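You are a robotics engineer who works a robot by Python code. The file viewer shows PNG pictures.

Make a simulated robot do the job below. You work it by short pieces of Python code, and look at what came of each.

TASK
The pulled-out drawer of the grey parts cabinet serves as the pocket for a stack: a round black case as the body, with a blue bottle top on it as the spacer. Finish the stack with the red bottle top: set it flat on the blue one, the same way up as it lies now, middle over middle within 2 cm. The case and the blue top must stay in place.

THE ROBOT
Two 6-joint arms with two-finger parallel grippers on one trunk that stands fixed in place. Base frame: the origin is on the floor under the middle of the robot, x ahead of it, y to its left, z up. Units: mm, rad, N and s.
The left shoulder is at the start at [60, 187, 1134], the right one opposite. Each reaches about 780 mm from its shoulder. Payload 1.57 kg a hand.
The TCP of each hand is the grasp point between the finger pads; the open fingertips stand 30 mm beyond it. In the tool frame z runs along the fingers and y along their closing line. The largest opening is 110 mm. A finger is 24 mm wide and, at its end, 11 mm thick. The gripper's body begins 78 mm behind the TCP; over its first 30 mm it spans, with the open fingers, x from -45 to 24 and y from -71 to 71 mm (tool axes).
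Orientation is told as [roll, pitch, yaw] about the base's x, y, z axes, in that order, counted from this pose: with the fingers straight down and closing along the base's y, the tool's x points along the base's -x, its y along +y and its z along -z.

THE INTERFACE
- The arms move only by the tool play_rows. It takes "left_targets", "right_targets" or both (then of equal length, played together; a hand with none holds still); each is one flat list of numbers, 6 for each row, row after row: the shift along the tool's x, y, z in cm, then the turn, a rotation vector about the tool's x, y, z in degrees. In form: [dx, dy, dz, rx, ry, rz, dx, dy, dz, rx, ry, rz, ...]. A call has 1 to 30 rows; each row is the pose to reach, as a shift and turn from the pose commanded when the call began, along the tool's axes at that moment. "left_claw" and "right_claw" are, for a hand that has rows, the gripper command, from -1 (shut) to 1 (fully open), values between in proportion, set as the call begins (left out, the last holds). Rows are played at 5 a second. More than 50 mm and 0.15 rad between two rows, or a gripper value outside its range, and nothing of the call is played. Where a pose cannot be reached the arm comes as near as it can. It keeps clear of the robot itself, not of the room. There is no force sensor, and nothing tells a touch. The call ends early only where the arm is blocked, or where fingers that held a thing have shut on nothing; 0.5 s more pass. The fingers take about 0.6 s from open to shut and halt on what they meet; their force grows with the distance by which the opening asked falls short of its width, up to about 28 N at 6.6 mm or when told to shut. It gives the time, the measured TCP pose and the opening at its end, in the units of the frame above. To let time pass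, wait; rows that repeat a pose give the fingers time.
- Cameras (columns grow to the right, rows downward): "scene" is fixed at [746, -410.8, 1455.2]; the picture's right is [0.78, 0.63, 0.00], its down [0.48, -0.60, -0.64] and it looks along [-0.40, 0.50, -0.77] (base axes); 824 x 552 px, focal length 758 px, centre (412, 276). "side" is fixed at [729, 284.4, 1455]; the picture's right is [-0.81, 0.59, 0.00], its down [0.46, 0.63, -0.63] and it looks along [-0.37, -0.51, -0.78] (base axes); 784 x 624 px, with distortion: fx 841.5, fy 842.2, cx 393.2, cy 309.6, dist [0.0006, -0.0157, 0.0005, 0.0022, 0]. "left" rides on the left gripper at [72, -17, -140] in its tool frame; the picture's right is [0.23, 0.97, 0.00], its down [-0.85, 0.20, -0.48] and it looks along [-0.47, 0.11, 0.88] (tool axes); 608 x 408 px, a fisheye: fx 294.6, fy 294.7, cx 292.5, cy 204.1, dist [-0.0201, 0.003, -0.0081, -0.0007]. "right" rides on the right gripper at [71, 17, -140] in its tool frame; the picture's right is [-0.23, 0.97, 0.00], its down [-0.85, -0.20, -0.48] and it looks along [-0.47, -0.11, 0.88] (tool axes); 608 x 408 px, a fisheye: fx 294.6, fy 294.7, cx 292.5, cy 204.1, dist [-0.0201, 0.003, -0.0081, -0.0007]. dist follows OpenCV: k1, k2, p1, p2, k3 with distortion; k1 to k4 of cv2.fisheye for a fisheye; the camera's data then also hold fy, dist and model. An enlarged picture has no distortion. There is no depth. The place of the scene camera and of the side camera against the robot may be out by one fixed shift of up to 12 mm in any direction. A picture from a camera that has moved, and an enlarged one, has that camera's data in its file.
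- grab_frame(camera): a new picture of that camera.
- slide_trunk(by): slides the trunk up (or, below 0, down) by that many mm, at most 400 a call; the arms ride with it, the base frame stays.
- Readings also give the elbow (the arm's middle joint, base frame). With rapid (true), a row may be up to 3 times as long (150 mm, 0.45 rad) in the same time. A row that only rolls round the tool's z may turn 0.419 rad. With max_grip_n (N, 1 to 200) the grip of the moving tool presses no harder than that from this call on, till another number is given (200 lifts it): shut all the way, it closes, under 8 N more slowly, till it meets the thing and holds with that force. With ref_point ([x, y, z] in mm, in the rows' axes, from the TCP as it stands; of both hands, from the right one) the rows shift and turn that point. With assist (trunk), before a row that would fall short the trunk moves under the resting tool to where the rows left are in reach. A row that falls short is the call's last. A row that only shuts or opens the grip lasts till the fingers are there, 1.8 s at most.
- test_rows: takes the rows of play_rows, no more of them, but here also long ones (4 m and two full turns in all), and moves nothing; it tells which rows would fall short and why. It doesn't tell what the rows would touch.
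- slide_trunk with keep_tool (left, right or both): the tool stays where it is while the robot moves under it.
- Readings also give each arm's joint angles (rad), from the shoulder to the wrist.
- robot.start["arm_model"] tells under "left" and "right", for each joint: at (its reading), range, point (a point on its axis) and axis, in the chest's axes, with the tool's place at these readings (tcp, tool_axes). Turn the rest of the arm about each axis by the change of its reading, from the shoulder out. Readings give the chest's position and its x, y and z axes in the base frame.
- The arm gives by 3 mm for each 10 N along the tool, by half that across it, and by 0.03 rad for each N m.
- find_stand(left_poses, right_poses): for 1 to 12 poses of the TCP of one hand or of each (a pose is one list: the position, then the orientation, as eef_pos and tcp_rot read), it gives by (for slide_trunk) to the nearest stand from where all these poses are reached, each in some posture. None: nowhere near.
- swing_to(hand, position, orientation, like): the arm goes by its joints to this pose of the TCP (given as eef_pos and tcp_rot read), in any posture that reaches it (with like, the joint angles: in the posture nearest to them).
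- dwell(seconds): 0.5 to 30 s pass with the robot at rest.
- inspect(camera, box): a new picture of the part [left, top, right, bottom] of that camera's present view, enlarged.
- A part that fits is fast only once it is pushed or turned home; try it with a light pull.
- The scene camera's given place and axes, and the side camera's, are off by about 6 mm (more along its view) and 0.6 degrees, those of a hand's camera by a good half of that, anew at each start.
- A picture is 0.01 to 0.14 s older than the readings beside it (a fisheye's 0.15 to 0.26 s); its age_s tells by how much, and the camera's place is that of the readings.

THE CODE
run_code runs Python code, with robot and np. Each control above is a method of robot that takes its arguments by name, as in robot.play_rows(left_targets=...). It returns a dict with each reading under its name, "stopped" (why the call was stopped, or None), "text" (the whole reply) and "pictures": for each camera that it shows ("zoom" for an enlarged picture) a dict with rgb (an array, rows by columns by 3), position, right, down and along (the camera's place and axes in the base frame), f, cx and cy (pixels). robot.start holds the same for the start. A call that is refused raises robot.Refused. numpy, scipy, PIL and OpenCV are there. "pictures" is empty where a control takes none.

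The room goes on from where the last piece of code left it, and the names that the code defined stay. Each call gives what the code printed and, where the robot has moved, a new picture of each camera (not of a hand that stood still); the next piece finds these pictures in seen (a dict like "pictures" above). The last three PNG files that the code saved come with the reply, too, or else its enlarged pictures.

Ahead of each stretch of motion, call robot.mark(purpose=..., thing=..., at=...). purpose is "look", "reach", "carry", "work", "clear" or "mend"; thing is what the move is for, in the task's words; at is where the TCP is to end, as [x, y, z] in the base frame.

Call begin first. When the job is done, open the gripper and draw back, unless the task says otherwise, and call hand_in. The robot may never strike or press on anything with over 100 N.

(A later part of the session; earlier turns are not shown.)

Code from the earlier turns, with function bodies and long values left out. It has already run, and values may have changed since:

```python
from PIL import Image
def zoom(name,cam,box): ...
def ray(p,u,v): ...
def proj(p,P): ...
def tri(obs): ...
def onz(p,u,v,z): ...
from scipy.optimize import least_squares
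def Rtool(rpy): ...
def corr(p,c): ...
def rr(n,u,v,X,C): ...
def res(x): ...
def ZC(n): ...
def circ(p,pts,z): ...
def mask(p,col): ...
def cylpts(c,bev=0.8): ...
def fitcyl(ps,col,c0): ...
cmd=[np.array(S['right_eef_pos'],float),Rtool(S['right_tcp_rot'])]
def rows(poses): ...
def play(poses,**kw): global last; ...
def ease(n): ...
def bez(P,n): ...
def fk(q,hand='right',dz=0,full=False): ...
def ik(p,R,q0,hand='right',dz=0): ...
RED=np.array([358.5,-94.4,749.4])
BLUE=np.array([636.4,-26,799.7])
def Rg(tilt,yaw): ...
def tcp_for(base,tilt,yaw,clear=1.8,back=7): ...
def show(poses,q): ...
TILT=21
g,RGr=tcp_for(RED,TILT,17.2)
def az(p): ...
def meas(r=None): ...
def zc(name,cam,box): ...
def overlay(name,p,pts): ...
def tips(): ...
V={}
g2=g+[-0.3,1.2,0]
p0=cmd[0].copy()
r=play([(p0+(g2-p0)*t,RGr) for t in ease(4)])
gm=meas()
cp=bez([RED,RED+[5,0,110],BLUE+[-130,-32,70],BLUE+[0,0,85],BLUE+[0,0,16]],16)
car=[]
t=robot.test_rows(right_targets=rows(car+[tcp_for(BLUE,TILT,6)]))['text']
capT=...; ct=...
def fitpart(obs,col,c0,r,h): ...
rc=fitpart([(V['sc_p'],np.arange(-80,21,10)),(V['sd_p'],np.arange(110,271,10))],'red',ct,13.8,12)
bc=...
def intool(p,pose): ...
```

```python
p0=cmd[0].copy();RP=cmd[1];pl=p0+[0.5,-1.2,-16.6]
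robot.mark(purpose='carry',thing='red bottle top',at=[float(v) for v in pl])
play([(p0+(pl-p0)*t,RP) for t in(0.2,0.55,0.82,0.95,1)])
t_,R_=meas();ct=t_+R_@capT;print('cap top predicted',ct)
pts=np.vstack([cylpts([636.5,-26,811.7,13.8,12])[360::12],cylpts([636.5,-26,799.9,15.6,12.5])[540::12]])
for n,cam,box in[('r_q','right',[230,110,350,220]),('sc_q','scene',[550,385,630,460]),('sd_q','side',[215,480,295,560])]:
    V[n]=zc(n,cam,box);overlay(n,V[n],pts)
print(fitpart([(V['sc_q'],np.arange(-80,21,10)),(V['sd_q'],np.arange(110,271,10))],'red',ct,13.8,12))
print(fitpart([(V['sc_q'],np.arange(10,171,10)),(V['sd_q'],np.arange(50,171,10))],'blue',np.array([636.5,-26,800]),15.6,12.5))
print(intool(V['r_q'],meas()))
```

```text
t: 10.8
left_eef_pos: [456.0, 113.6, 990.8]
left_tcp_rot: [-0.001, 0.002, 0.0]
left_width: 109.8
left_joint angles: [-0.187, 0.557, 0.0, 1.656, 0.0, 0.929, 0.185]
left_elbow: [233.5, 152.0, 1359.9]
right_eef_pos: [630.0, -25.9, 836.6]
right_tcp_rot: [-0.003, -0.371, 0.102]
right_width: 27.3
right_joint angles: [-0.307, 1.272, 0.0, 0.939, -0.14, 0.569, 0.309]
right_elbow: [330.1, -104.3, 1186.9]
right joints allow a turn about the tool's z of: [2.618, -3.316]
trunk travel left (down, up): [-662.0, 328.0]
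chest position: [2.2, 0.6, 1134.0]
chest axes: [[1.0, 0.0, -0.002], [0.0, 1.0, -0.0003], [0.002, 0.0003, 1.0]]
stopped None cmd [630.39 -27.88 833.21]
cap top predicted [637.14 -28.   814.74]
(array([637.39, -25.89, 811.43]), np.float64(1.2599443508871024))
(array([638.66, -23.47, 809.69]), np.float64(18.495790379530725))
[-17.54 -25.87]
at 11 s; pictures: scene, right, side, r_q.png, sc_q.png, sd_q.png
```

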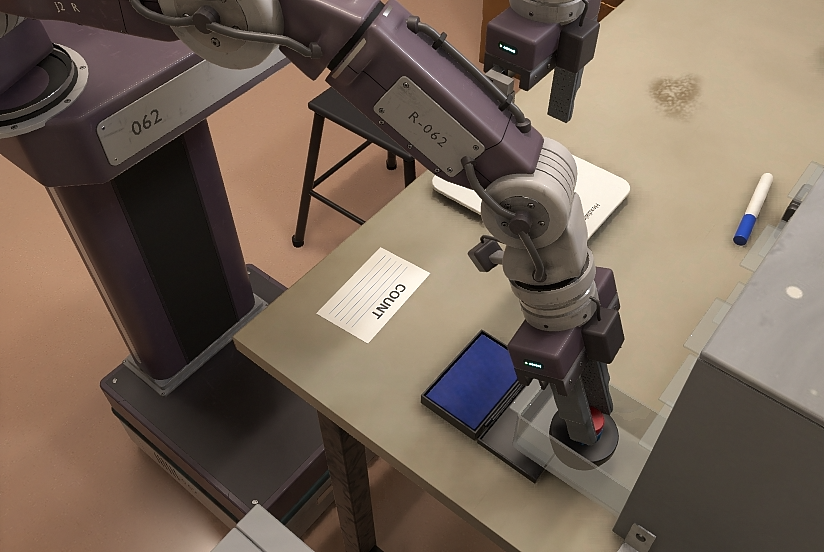

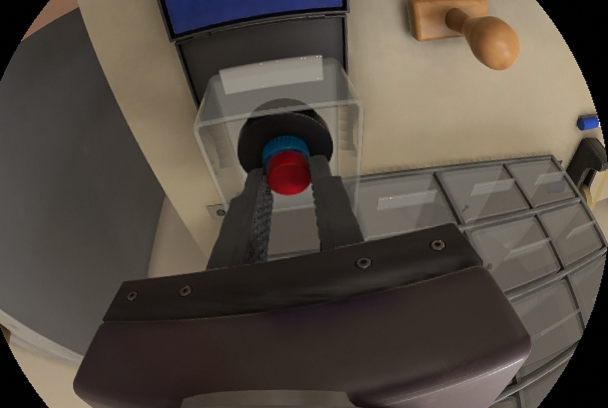

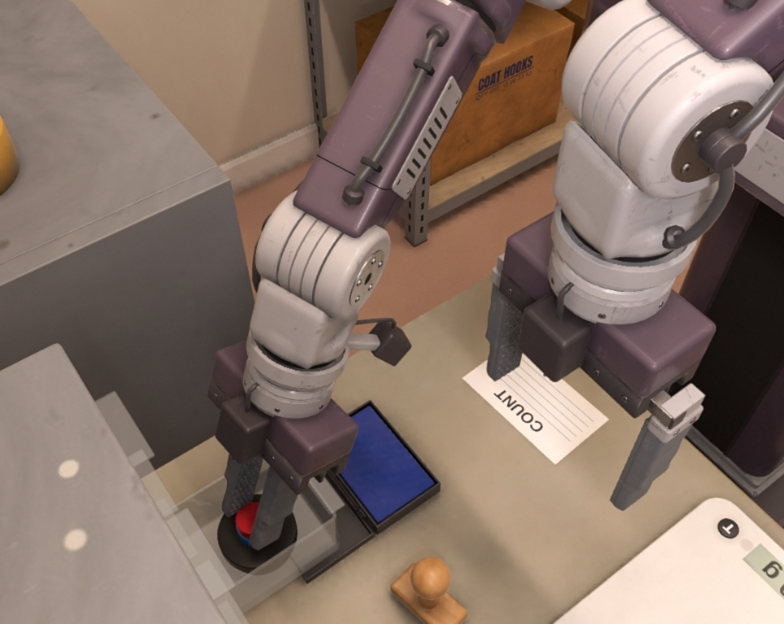

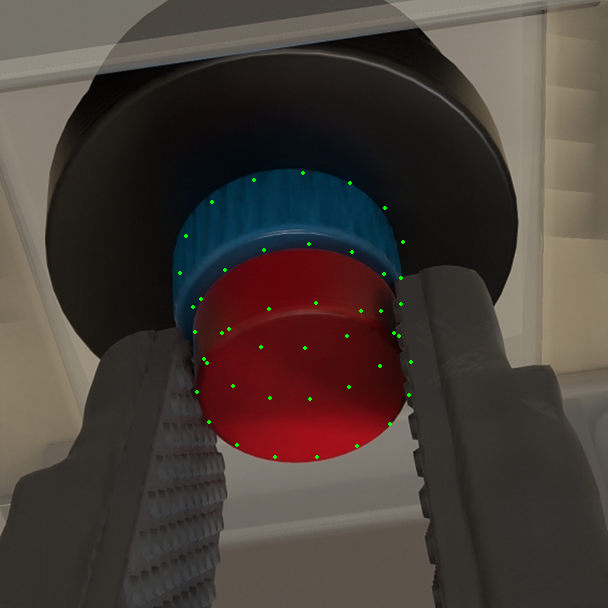

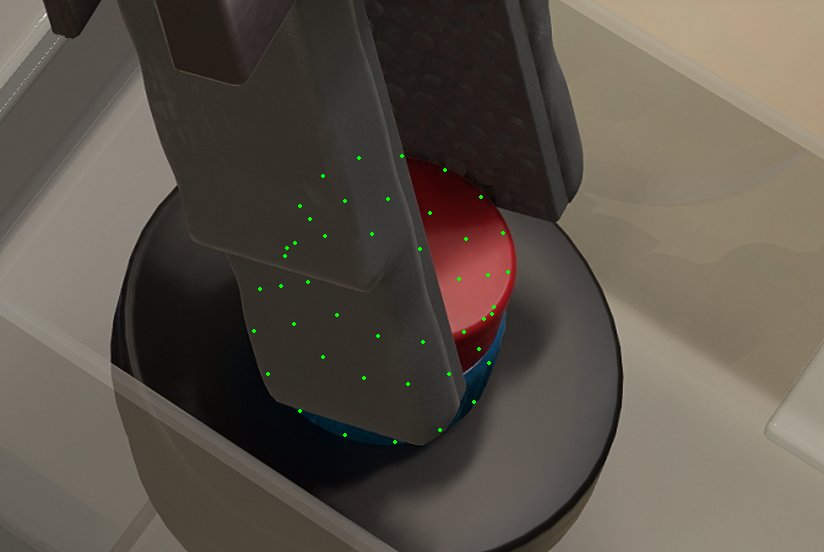

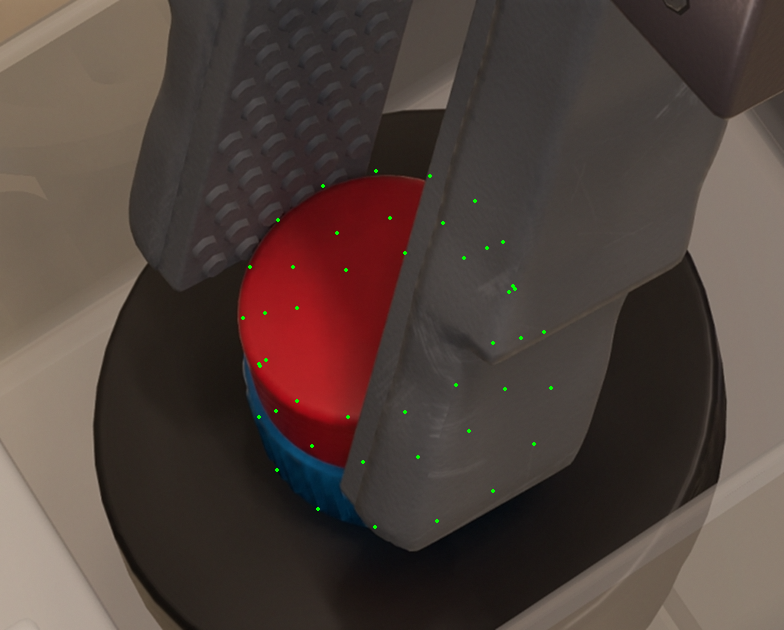

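```python
p0=cmd[0].copy();up=p0+[-10,-1,45];end=np.array([520.,-100,960])
leg1=[(p0,RP)]+[(p0+(up-p0)*t,RP) for t in ease(4)]
leg2=[(up+(end-up)*t,RP) for t in ease(6)]
t=robot.test_rows(right_targets=rows(leg1+leg2))['text'];print(t)
if 'every row' in t:
    robot.mark(purpose='clear',thing='red bottle top',at=[float(v) for v in end])
    r=play(leg1[:1],right_claw=-0.31)
    if r['stopped'] is None and r['right_width']>34:
        r=play(leg1[1:])
        if r['stopped'] is None: r=play(leg2,right_claw=1)
for n,cam,box in[('sc_e','scene',[490,335,690,535]),('sd_e','side',[150,420,370,624])]:
    V[n]=zc(n,cam,box);Image.fromarray(V[n]['rgb']).save(n+'.png')
print('red',fitcyl([V['sc_e'],V['sd_e']],'red',[636,-26,811,14,12]))
print('blue',fitpart([(V['sc_e'],np.arange(20,161,10)),(V['sd_e'],np.arange(20,161,10))],'blue',np.array([636.5,-26,800]),15.6,12.5))
```

```text
every row is in reach
t: 11.4
left_eef_pos: [456.2, 113.6, 990.7]
left_tcp_rot: [-0.001, 0.002, 0.0]
left_width: 109.8
left_joint angles: [-0.187, 0.557, 0.0, 1.656, 0.0, 0.93, 0.185]
left_elbow: [233.5, 152.0, 1359.9]
right_eef_pos: [631.2, -26.3, 834.2]
right_tcp_rot: [-0.003, -0.371, 0.102]
right_width: 38.2
right_joint angles: [-0.307, 1.274, 0.0, 0.939, -0.14, 0.569, 0.309]
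right_elbow: [330.1, -104.3, 1186.9]
right joints allow a turn about the tool's z of: [2.618, -3.316]
trunk travel left (down, up): [-662.0, 328.0]
chest position: [2.3, 0.6, 1134.0]
chest axes: [[1.0, 0.0, -0.0021], [0.0, 1.0, -0.0003], [0.0021, 0.0003, 1.0]]
stopped None cmd [630.39 -27.88 833.21]
t: 12.6
left_eef_pos: [456.1, 113.5, 990.8]
left_tcp_rot: [-0.001, 0.002, 0.0]
left_width: 109.8
left_joint angles: [-0.187, 0.557, 0.0, 1.655, 0.0, 0.93, 0.185]
left_elbow: [233.5, 152.0, 1359.9]
right_eef_pos: [618.1, -28.3, 880.5]
right_tcp_rot: [-0.001, -0.371, 0.102]
right_width: 38.2
right_joint angles: [-0.311, 1.11, 0.0, 1.096, -0.14, 0.574, 0.312]
right_elbow: [319.6, -103.6, 1232.7]
right joints allow a turn about the tool's z of: [2.618, -3.316]
trunk travel left (down, up): [-662.0, 328.0]
chest position: [2.1, 0.6, 1134.0]
chest axes: [[1.0, 0.0, -0.0019], [0.0, 1.0, -0.0003], [0.0019, 0.0003, 1.0]]
stopped None cmd [620.39 -28.88 878.21]
t: 14.3
left_eef_pos: [456.2, 113.3, 990.8]
left_tcp_rot: [-0.001, 0.002, 0.0]
left_width: 109.8
left_joint angles: [-0.185, 0.559, 0.0, 1.653, 0.0, 0.932, 0.185]
left_elbow: [234.6, 152.7, 1354.6]
right_eef_pos: [519.7, -98.0, 962.6]
right_tcp_rot: [0.0, -0.372, 0.101]
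right_width: 110.0
right_joint angles: [-0.215, 0.581, 0.0, 1.827, -0.115, 0.363, 0.211]
right_elbow: [240.4, -150.9, 1355.9]
right joints allow a turn about the tool's z of: [2.793, -3.142]
trunk travel left (down, up): [-662.0, 328.0]
chest position: [1.7, -0.8, 1133.8]
chest axes: [[1.0, 0.0, -0.0016], [0.0, 1.0, 0.0], [0.0016, 0.0, 1.0]]
stopped None cmd [ 520. -100.  960.]
red (array([637.21, -25.6 , 812.66,  13.91,  12.13,   0.01,   0.07,  -0.01,  -0.07]), np.float64(0.1817966205669529))
blue (array([636.52, -26.04, 799.71]), np.float64(0.16639311511710572))
at 14 s; pictures: scene, right, side, sc_e.png, sd_e.png
```

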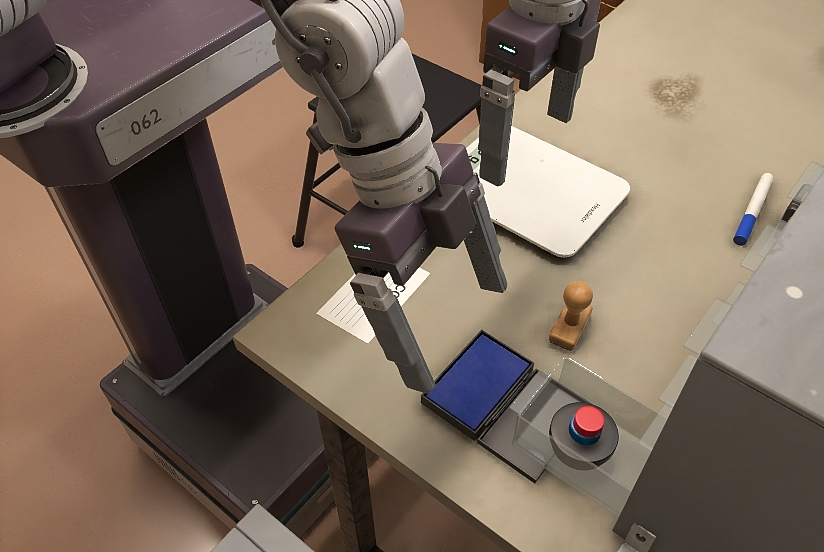

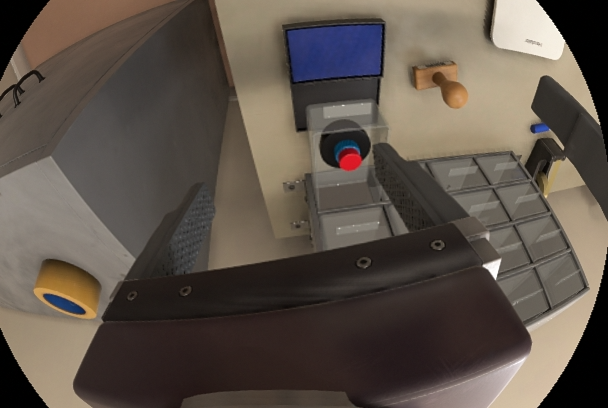

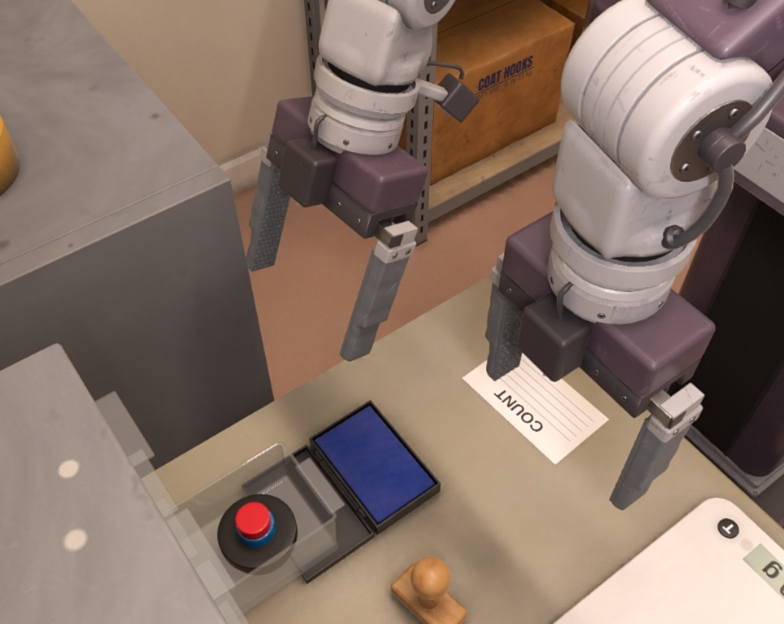

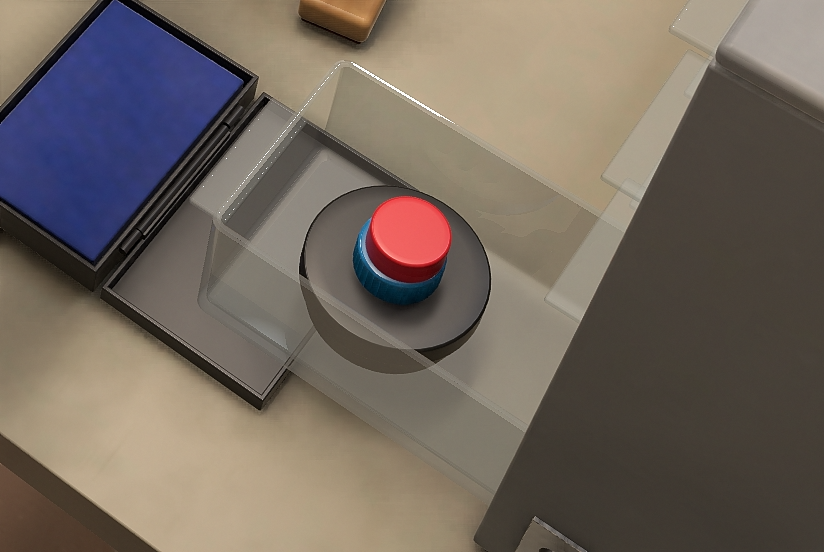

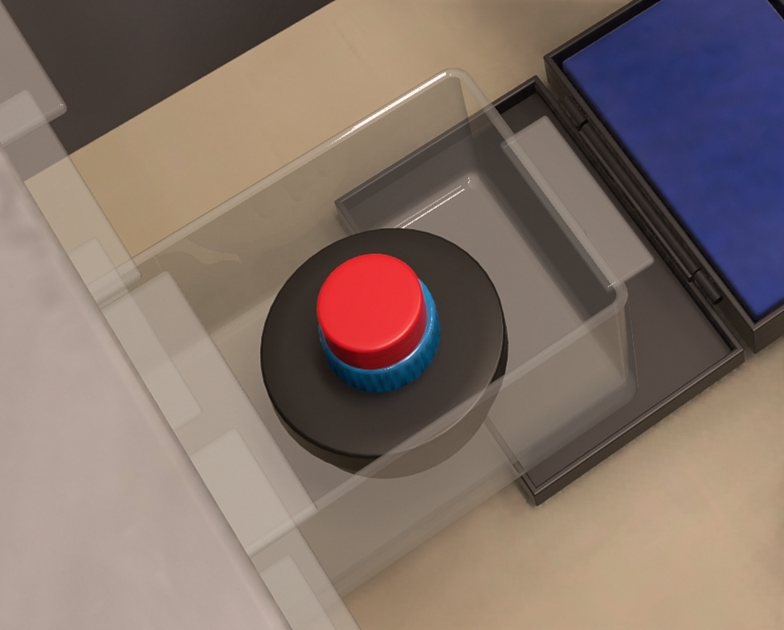

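Request:
hand_in()

```text
Handed in.
```

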